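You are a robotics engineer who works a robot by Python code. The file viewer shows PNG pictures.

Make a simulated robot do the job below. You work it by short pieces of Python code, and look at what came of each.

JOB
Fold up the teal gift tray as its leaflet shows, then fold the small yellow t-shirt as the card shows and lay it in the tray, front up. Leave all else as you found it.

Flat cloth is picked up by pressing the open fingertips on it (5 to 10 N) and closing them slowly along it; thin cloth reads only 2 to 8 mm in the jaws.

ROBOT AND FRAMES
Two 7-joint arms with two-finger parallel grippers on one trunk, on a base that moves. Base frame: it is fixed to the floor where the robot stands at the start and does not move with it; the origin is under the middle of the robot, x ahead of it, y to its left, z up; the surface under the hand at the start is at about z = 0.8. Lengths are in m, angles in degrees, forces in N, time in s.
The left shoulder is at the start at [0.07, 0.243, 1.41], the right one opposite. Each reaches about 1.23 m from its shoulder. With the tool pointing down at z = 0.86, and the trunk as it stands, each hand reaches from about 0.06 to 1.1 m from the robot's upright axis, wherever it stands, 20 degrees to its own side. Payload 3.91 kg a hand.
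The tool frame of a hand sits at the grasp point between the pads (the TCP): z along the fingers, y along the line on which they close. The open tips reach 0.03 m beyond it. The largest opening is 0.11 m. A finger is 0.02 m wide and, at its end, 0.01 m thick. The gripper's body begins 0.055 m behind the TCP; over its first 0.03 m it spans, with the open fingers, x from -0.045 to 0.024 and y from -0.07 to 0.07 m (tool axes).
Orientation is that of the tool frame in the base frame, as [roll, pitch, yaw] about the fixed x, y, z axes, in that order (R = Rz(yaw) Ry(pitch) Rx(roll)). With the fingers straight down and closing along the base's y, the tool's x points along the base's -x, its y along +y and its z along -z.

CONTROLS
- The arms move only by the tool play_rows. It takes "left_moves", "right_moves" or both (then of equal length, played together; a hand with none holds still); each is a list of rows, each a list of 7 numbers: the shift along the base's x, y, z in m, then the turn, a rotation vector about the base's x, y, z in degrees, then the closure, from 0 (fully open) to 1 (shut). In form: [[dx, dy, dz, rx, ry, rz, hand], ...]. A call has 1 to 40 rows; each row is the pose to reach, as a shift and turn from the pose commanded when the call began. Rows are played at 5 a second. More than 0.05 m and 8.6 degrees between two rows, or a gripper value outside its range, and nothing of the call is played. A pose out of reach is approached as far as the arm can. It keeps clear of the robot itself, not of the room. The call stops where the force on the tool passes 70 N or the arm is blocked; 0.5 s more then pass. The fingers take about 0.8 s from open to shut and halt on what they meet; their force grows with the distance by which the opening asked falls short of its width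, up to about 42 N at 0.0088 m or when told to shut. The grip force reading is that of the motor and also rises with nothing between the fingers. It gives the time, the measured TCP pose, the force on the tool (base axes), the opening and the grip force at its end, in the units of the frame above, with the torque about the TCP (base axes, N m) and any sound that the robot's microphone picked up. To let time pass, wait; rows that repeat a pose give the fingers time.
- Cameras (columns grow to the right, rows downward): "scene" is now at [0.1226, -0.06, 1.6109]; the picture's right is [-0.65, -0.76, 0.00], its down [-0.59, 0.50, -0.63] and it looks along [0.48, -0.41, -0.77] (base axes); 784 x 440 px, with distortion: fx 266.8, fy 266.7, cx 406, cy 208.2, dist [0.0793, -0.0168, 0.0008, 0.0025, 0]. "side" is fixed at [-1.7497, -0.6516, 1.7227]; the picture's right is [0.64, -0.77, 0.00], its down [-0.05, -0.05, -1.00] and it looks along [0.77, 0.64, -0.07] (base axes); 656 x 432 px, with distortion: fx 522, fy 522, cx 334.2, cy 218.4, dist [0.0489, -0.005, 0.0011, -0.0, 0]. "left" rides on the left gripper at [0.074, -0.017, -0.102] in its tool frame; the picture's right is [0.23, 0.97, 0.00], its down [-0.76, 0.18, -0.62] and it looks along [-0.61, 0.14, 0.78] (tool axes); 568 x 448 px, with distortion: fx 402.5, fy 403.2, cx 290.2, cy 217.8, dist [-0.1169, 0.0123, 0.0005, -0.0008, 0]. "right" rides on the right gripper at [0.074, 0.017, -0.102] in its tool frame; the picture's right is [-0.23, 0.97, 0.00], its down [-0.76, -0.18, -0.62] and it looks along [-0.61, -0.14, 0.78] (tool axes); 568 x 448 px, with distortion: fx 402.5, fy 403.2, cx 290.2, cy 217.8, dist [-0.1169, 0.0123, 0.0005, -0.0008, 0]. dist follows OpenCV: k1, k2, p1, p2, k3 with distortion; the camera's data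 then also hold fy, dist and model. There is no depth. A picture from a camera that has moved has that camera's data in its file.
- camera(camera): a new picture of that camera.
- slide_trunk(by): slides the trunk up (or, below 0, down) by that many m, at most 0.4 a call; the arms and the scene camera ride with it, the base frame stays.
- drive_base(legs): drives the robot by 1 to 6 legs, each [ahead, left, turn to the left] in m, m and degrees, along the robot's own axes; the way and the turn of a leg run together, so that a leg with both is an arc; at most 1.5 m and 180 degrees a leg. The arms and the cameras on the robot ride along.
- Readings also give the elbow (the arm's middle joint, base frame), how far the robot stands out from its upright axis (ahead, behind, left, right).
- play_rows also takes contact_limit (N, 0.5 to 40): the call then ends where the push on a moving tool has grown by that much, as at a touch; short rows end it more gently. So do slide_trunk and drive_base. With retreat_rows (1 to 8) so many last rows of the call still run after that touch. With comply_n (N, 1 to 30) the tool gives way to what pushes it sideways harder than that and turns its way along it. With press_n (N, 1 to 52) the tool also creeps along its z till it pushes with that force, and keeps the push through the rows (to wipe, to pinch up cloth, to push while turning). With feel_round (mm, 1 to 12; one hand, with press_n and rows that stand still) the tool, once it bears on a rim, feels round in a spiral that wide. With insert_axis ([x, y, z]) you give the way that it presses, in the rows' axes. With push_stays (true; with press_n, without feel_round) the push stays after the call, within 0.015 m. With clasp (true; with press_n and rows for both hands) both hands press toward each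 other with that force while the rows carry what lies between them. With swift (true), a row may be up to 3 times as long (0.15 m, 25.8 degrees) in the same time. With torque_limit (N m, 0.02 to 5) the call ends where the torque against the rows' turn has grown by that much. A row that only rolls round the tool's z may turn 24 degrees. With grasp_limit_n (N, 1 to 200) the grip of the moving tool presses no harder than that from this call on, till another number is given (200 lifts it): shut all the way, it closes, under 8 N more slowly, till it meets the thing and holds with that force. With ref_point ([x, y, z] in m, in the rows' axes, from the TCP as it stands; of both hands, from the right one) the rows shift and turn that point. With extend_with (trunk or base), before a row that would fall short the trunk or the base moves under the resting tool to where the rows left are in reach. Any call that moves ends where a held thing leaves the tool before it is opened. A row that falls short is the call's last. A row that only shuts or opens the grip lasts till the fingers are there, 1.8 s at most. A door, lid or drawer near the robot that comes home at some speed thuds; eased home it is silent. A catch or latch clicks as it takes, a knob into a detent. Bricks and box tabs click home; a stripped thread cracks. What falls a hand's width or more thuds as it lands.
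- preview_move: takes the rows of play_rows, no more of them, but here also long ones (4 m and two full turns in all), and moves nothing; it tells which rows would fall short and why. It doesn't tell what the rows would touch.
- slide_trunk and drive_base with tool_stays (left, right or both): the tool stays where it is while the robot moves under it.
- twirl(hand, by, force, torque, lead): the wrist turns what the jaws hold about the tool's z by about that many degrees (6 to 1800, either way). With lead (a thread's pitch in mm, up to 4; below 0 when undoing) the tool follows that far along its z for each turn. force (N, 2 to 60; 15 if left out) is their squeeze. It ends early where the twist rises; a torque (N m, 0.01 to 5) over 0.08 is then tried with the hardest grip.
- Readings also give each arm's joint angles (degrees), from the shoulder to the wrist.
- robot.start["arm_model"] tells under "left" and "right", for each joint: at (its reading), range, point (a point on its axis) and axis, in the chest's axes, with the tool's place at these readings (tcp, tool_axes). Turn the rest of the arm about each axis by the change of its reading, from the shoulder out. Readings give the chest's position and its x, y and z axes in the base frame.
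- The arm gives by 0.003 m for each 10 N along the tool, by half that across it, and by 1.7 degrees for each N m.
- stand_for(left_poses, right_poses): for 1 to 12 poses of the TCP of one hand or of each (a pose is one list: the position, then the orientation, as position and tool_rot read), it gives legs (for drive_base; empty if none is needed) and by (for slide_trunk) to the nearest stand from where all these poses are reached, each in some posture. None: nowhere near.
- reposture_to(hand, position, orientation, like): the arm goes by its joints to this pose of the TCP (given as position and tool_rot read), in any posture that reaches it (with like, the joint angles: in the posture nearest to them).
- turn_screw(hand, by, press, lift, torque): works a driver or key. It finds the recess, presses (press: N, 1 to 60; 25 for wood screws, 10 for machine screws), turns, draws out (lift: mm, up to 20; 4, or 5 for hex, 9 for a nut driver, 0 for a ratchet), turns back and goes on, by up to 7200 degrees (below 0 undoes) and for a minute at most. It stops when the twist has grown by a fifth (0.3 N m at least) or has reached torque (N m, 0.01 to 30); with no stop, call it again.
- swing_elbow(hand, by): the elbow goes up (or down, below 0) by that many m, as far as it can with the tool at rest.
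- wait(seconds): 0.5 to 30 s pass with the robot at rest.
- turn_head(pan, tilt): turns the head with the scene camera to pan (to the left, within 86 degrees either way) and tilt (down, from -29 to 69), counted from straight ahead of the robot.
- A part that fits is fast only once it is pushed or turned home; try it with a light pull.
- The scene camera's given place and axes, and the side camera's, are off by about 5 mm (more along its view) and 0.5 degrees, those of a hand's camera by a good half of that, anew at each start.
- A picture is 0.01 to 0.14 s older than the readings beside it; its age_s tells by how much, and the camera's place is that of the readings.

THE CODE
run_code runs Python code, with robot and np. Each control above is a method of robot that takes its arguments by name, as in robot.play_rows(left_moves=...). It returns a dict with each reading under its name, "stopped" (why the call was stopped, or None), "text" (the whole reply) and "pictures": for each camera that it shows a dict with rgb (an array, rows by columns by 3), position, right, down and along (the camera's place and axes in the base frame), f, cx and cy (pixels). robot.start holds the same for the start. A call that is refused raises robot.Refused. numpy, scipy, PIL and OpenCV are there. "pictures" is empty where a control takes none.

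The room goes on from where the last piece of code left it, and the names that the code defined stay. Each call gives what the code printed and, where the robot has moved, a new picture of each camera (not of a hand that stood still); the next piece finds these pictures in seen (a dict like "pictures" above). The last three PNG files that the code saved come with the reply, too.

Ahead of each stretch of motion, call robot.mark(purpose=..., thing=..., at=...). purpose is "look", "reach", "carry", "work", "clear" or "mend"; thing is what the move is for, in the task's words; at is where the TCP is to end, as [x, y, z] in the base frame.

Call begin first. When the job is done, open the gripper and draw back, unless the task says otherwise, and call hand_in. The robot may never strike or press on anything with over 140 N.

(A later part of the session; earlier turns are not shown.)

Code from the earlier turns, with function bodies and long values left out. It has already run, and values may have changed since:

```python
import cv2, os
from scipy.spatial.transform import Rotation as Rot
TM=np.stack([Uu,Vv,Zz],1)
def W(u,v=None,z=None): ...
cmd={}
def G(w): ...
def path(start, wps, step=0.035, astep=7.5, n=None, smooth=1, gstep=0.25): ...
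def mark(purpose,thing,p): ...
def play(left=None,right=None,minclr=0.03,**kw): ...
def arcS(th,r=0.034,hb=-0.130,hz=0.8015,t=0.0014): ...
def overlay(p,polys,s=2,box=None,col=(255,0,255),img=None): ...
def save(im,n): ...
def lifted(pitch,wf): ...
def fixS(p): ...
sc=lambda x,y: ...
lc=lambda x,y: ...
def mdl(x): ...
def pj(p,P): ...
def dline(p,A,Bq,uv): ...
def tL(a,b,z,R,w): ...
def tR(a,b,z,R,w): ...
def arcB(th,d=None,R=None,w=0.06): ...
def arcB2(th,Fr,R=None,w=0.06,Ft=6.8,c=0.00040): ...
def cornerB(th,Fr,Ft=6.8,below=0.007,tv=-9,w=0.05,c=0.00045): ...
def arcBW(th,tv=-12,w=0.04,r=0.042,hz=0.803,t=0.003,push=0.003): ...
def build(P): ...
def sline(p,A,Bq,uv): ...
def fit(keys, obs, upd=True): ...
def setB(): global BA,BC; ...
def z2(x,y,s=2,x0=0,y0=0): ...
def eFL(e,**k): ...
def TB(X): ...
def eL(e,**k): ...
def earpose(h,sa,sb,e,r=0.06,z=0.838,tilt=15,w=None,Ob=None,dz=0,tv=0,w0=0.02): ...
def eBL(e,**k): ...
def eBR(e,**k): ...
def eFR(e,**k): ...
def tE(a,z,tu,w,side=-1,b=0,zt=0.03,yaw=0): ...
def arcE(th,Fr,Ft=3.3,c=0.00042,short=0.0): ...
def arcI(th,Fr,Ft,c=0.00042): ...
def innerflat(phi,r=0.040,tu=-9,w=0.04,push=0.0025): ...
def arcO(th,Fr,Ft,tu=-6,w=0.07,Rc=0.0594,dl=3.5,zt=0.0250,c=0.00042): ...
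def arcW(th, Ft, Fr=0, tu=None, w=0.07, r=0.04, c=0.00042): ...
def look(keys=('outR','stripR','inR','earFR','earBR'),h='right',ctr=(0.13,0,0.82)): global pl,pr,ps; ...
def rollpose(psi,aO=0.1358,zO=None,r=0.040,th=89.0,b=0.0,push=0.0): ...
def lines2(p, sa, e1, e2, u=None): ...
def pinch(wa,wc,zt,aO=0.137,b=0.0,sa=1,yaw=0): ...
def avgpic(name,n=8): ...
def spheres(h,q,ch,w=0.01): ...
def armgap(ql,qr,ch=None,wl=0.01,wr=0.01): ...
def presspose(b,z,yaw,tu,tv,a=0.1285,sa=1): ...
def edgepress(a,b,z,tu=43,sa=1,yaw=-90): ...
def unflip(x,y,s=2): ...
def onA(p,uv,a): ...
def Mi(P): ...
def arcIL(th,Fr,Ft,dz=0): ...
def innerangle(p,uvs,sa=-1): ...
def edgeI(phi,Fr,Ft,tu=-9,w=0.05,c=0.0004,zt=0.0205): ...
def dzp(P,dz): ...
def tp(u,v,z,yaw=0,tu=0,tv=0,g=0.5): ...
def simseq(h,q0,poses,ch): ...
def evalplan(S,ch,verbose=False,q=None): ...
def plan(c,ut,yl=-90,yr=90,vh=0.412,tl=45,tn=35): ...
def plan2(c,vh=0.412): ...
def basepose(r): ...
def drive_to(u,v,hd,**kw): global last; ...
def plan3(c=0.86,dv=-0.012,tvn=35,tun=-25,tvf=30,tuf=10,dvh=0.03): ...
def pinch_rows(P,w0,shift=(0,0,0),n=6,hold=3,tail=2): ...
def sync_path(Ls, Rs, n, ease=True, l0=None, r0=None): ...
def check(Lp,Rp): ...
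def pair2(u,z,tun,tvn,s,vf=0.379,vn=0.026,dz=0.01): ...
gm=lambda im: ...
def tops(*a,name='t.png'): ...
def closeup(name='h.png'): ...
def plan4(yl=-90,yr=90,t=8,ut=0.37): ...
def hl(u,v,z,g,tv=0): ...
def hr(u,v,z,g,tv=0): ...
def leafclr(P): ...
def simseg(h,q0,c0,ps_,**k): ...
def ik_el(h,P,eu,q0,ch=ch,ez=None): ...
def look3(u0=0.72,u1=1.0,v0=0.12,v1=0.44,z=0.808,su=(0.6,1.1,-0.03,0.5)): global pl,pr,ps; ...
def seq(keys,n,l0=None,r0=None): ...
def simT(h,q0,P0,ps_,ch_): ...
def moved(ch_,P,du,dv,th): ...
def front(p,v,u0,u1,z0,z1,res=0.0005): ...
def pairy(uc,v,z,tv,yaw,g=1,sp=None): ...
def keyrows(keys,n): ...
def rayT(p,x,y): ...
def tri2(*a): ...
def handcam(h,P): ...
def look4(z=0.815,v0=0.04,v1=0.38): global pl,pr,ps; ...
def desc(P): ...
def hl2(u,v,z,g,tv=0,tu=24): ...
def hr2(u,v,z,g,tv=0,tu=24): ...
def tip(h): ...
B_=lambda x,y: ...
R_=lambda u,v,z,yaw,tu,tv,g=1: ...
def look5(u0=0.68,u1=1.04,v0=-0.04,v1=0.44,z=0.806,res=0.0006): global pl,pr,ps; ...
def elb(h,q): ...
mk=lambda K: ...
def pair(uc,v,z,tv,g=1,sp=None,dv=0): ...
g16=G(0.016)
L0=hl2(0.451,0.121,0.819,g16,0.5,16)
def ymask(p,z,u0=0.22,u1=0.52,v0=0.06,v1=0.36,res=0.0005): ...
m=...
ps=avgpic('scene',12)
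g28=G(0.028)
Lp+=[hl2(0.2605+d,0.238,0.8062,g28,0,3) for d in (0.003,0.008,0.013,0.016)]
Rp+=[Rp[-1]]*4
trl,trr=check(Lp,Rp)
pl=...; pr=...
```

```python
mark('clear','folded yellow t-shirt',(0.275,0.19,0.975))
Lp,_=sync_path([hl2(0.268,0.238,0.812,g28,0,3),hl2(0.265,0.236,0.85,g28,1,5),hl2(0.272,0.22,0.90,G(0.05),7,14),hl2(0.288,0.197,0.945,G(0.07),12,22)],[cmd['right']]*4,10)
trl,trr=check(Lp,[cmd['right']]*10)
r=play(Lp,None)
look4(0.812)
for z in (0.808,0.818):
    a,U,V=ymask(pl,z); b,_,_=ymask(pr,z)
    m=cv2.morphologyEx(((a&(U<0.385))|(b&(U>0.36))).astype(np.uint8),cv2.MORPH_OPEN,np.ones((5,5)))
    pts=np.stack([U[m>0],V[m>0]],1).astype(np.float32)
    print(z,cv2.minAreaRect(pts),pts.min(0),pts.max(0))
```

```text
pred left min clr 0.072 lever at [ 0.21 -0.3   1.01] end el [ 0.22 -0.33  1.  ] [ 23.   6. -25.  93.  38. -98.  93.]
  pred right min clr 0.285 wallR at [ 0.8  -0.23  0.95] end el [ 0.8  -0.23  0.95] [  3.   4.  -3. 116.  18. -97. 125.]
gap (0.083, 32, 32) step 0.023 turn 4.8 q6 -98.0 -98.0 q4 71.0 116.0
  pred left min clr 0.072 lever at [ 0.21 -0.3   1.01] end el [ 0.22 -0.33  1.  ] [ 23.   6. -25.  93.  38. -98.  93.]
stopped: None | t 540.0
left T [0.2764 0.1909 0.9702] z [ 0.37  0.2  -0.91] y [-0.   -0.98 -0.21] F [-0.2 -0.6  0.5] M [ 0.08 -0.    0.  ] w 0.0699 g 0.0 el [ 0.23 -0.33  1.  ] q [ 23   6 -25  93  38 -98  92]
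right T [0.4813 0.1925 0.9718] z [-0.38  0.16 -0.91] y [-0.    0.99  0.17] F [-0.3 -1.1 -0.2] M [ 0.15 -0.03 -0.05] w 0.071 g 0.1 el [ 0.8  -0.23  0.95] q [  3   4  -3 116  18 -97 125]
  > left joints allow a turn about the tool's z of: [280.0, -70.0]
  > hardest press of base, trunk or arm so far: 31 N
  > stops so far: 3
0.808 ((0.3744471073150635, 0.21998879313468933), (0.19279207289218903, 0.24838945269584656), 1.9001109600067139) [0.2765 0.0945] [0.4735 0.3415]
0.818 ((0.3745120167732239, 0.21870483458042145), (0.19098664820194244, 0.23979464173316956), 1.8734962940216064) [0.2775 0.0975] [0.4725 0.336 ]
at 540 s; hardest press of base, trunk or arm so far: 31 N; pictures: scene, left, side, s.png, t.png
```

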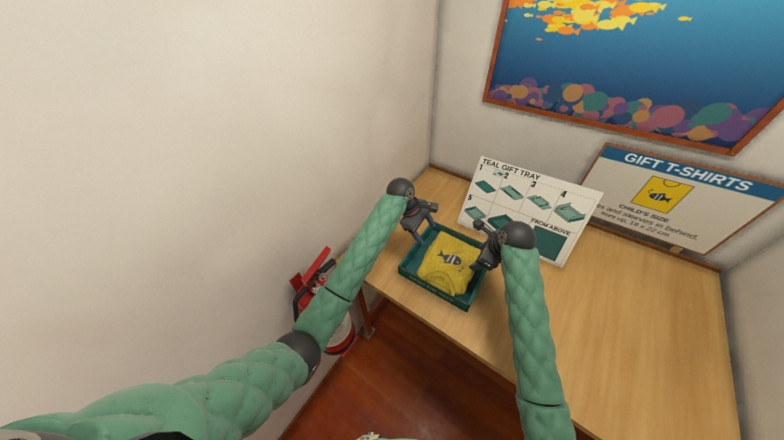

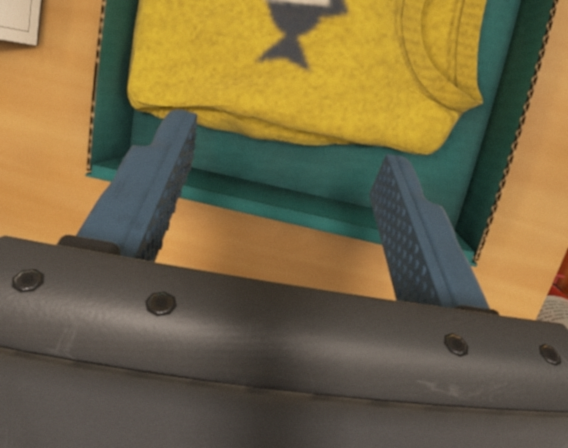

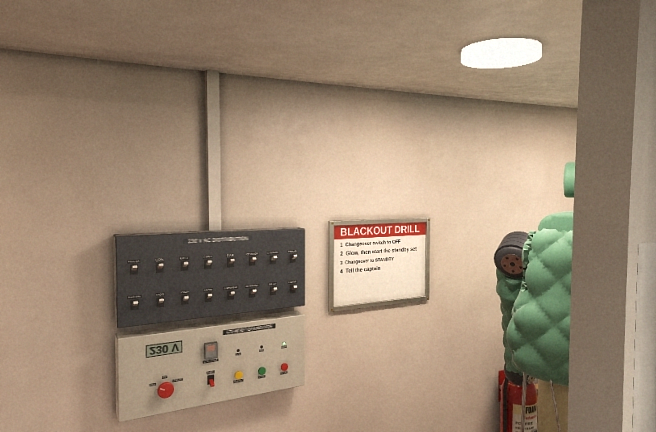

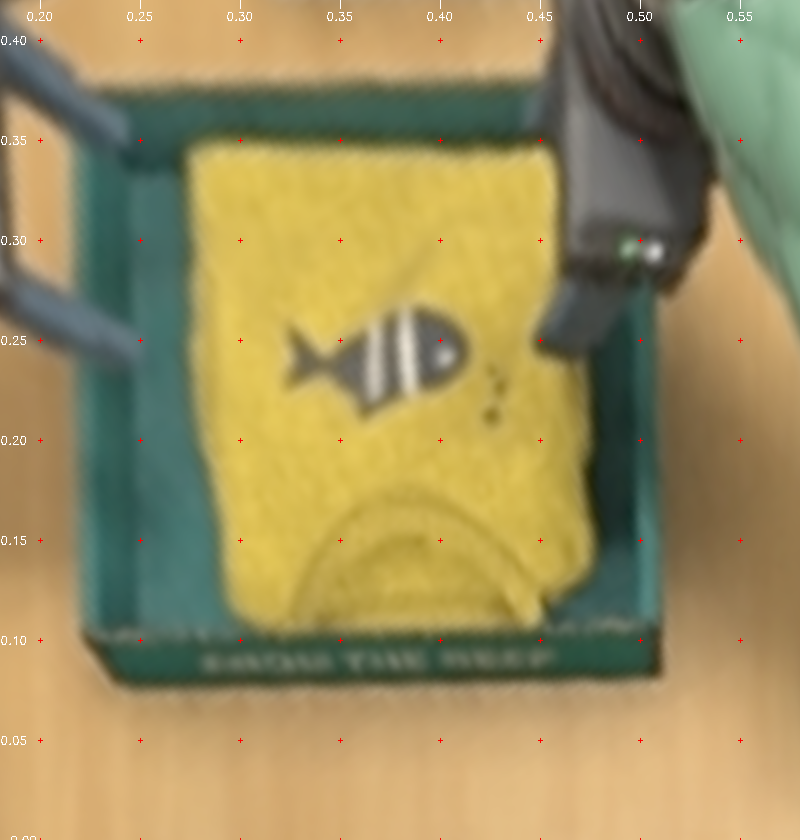

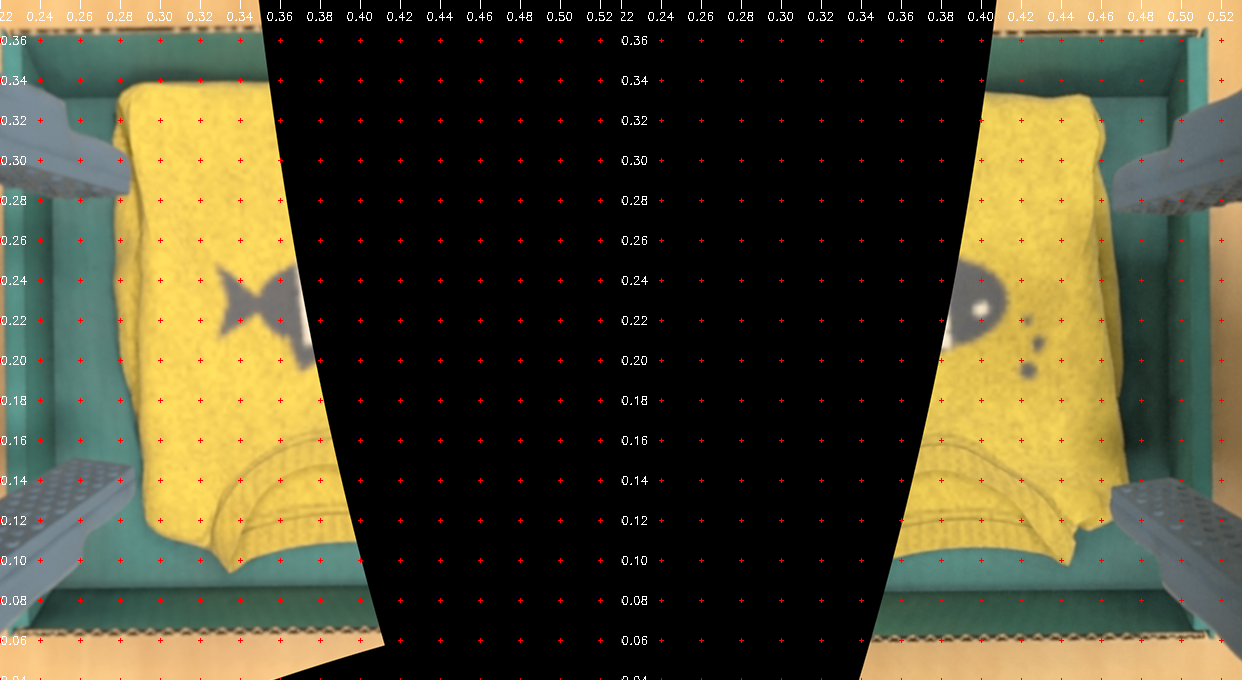

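```python
def yawed(P,yaw):
    Z=Rot.from_euler('z',yaw,degrees=True).as_matrix(); t=P[0]+P[1]@[0,0,0.03]; R=Z@P[1]
    return (t-R@[0,0,0.03],R,P[2])
Lf=yawed(hl2(0.30,0.02,1.06,0,30,22),18); Rf=yawed(hr2(0.60,0.13,1.06,0,30,22),18)
Lp,Rp=sync_path([Lf],[Rf],11)
trl,trr=check(Lp,Rp)
print(min(leafclr(p) for p in Lp+Rp),[np.round(elb('left',q),2) for q in trl[::5]],[np.round(elb('right',q),2) for q in trr[::5]])
if min(armgap(a,b)[0] for a,b in zip(trl,trr))>0.03 and min(trl[:,5].min(),trr[:,5].min())>-104:
    mark('clear','folded yellow t-shirt in the tray',(0.45,0.06,1.08))
    r=play(Lp,Rp,minclr=0.05)
    ps=avgpic('scene',12); save(cv2.resize(gm(ps['rgb'])[130:350,330:620],None,fx=4,fy=4,interpolation=cv2.INTER_CUBIC),'s.png')
```

```text
pred left min clr 0.078 lever at [ 0.22 -0.34  1.  ] end el [ 0.26 -0.52  0.95] [  3.  12. -19. 131.  27. -94. 107.]
  pred right min clr 0.126 wallR at [ 0.96 -0.29  0.97] end el [ 0.96 -0.29  0.97] [-11.  15.   5. 139.  32. -92. 108.]
gap (0.09, 32, 32) step 0.031 turn 3.8 q6 -98.0 -97.0 q4 95.0 139.0
0.2621453540618108 [array([ 0.22, -0.34,  1.  ]), array([ 0.24, -0.44,  0.96]), array([ 0.26, -0.52,  0.95])] [array([ 0.81, -0.24,  0.95]), array([ 0.89, -0.26,  0.95]), array([ 0.96, -0.29,  0.97])]
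  pred left min clr 0.078 lever at [ 0.22 -0.34  1.  ] end el [ 0.26 -0.52  0.95] [  3.  12. -19. 131.  27. -94. 107.]
  pred right min clr 0.126 wallR at [ 0.96 -0.29  0.97] end el [ 0.96 -0.29  0.97] [-11.  15.   5. 139.  32. -92. 108.]
stopped: None | t 542.7
left T [0.2932 0.0034 1.0818] z [ 0.21  0.56 -0.8 ] y [ 0.26 -0.82 -0.5 ] F [-0.4  0.2  0.6] M [-0.07 -0.04 -0.03] w 0.1099 g 0.0 el [ 0.26 -0.52  0.95] q [  3  12 -19 131  27 -94 106]
right T [0.6156 0.1215 1.0833] z [-0.5   0.32 -0.8 ] y [-0.27  0.83  0.5 ] F [-0.4 -0.9  0.2] M [ 0.11 -0.06 -0.05] w 0.1101 g 0.0 el [ 0.96 -0.28  0.96] q [-10  16   5 138  32 -92 108]
  > left joints allow a turn about the tool's z of: [360.0, -50.0]
  > right joints allow a turn about the tool's z of: [60.0, -340.0]
  > hardest press of base, trunk or arm so far: 31 N
  > stops so far: 3
at 543 s; hardest press of base, trunk or arm so far: 31 N; pictures: scene, right, left, side, s.png
```

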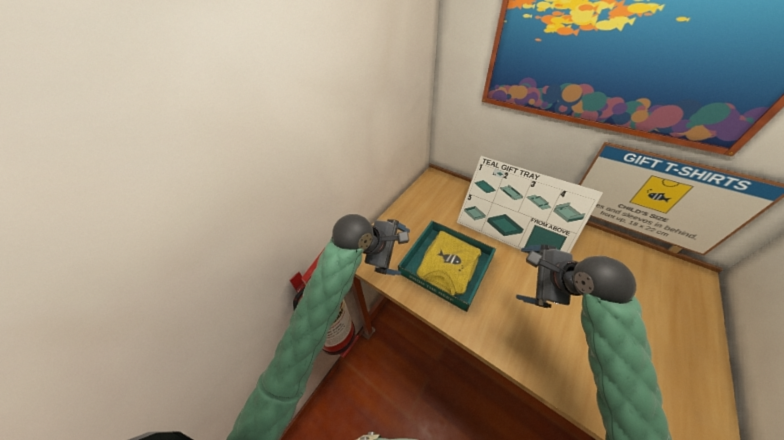

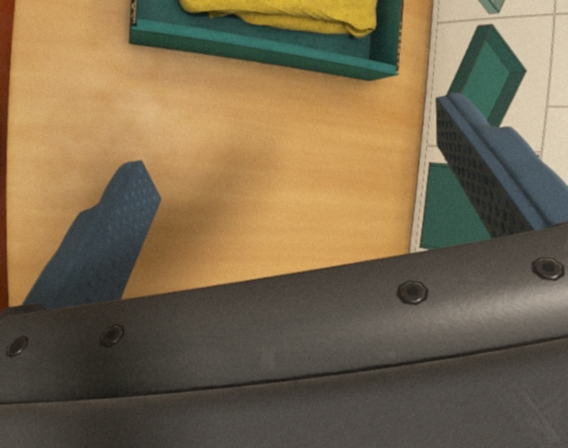

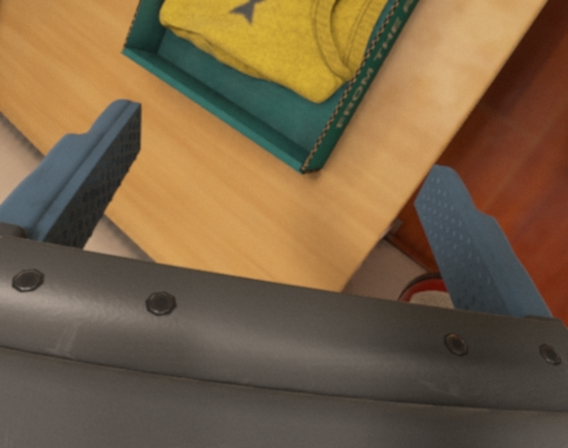

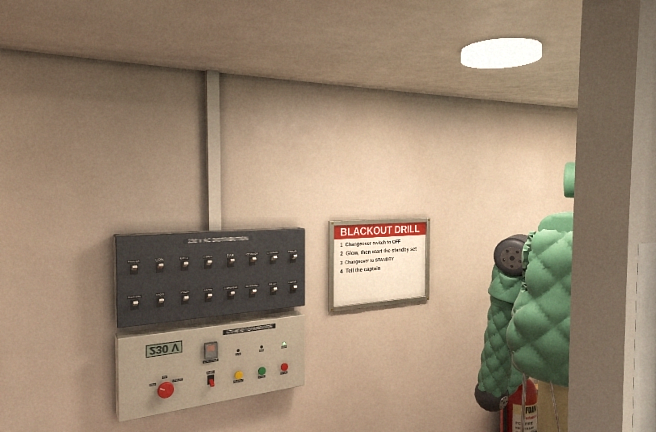

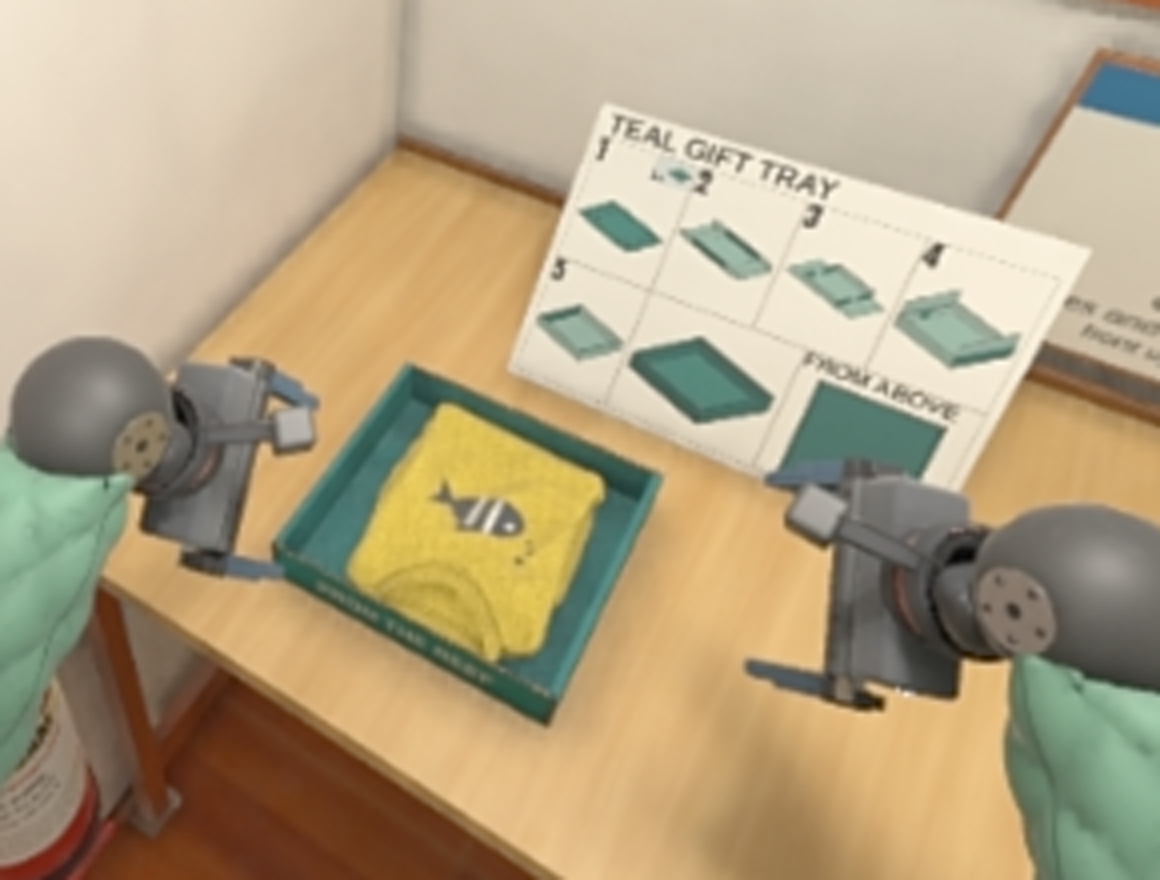

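Request:
hand_in()

```text
Handed in.
```

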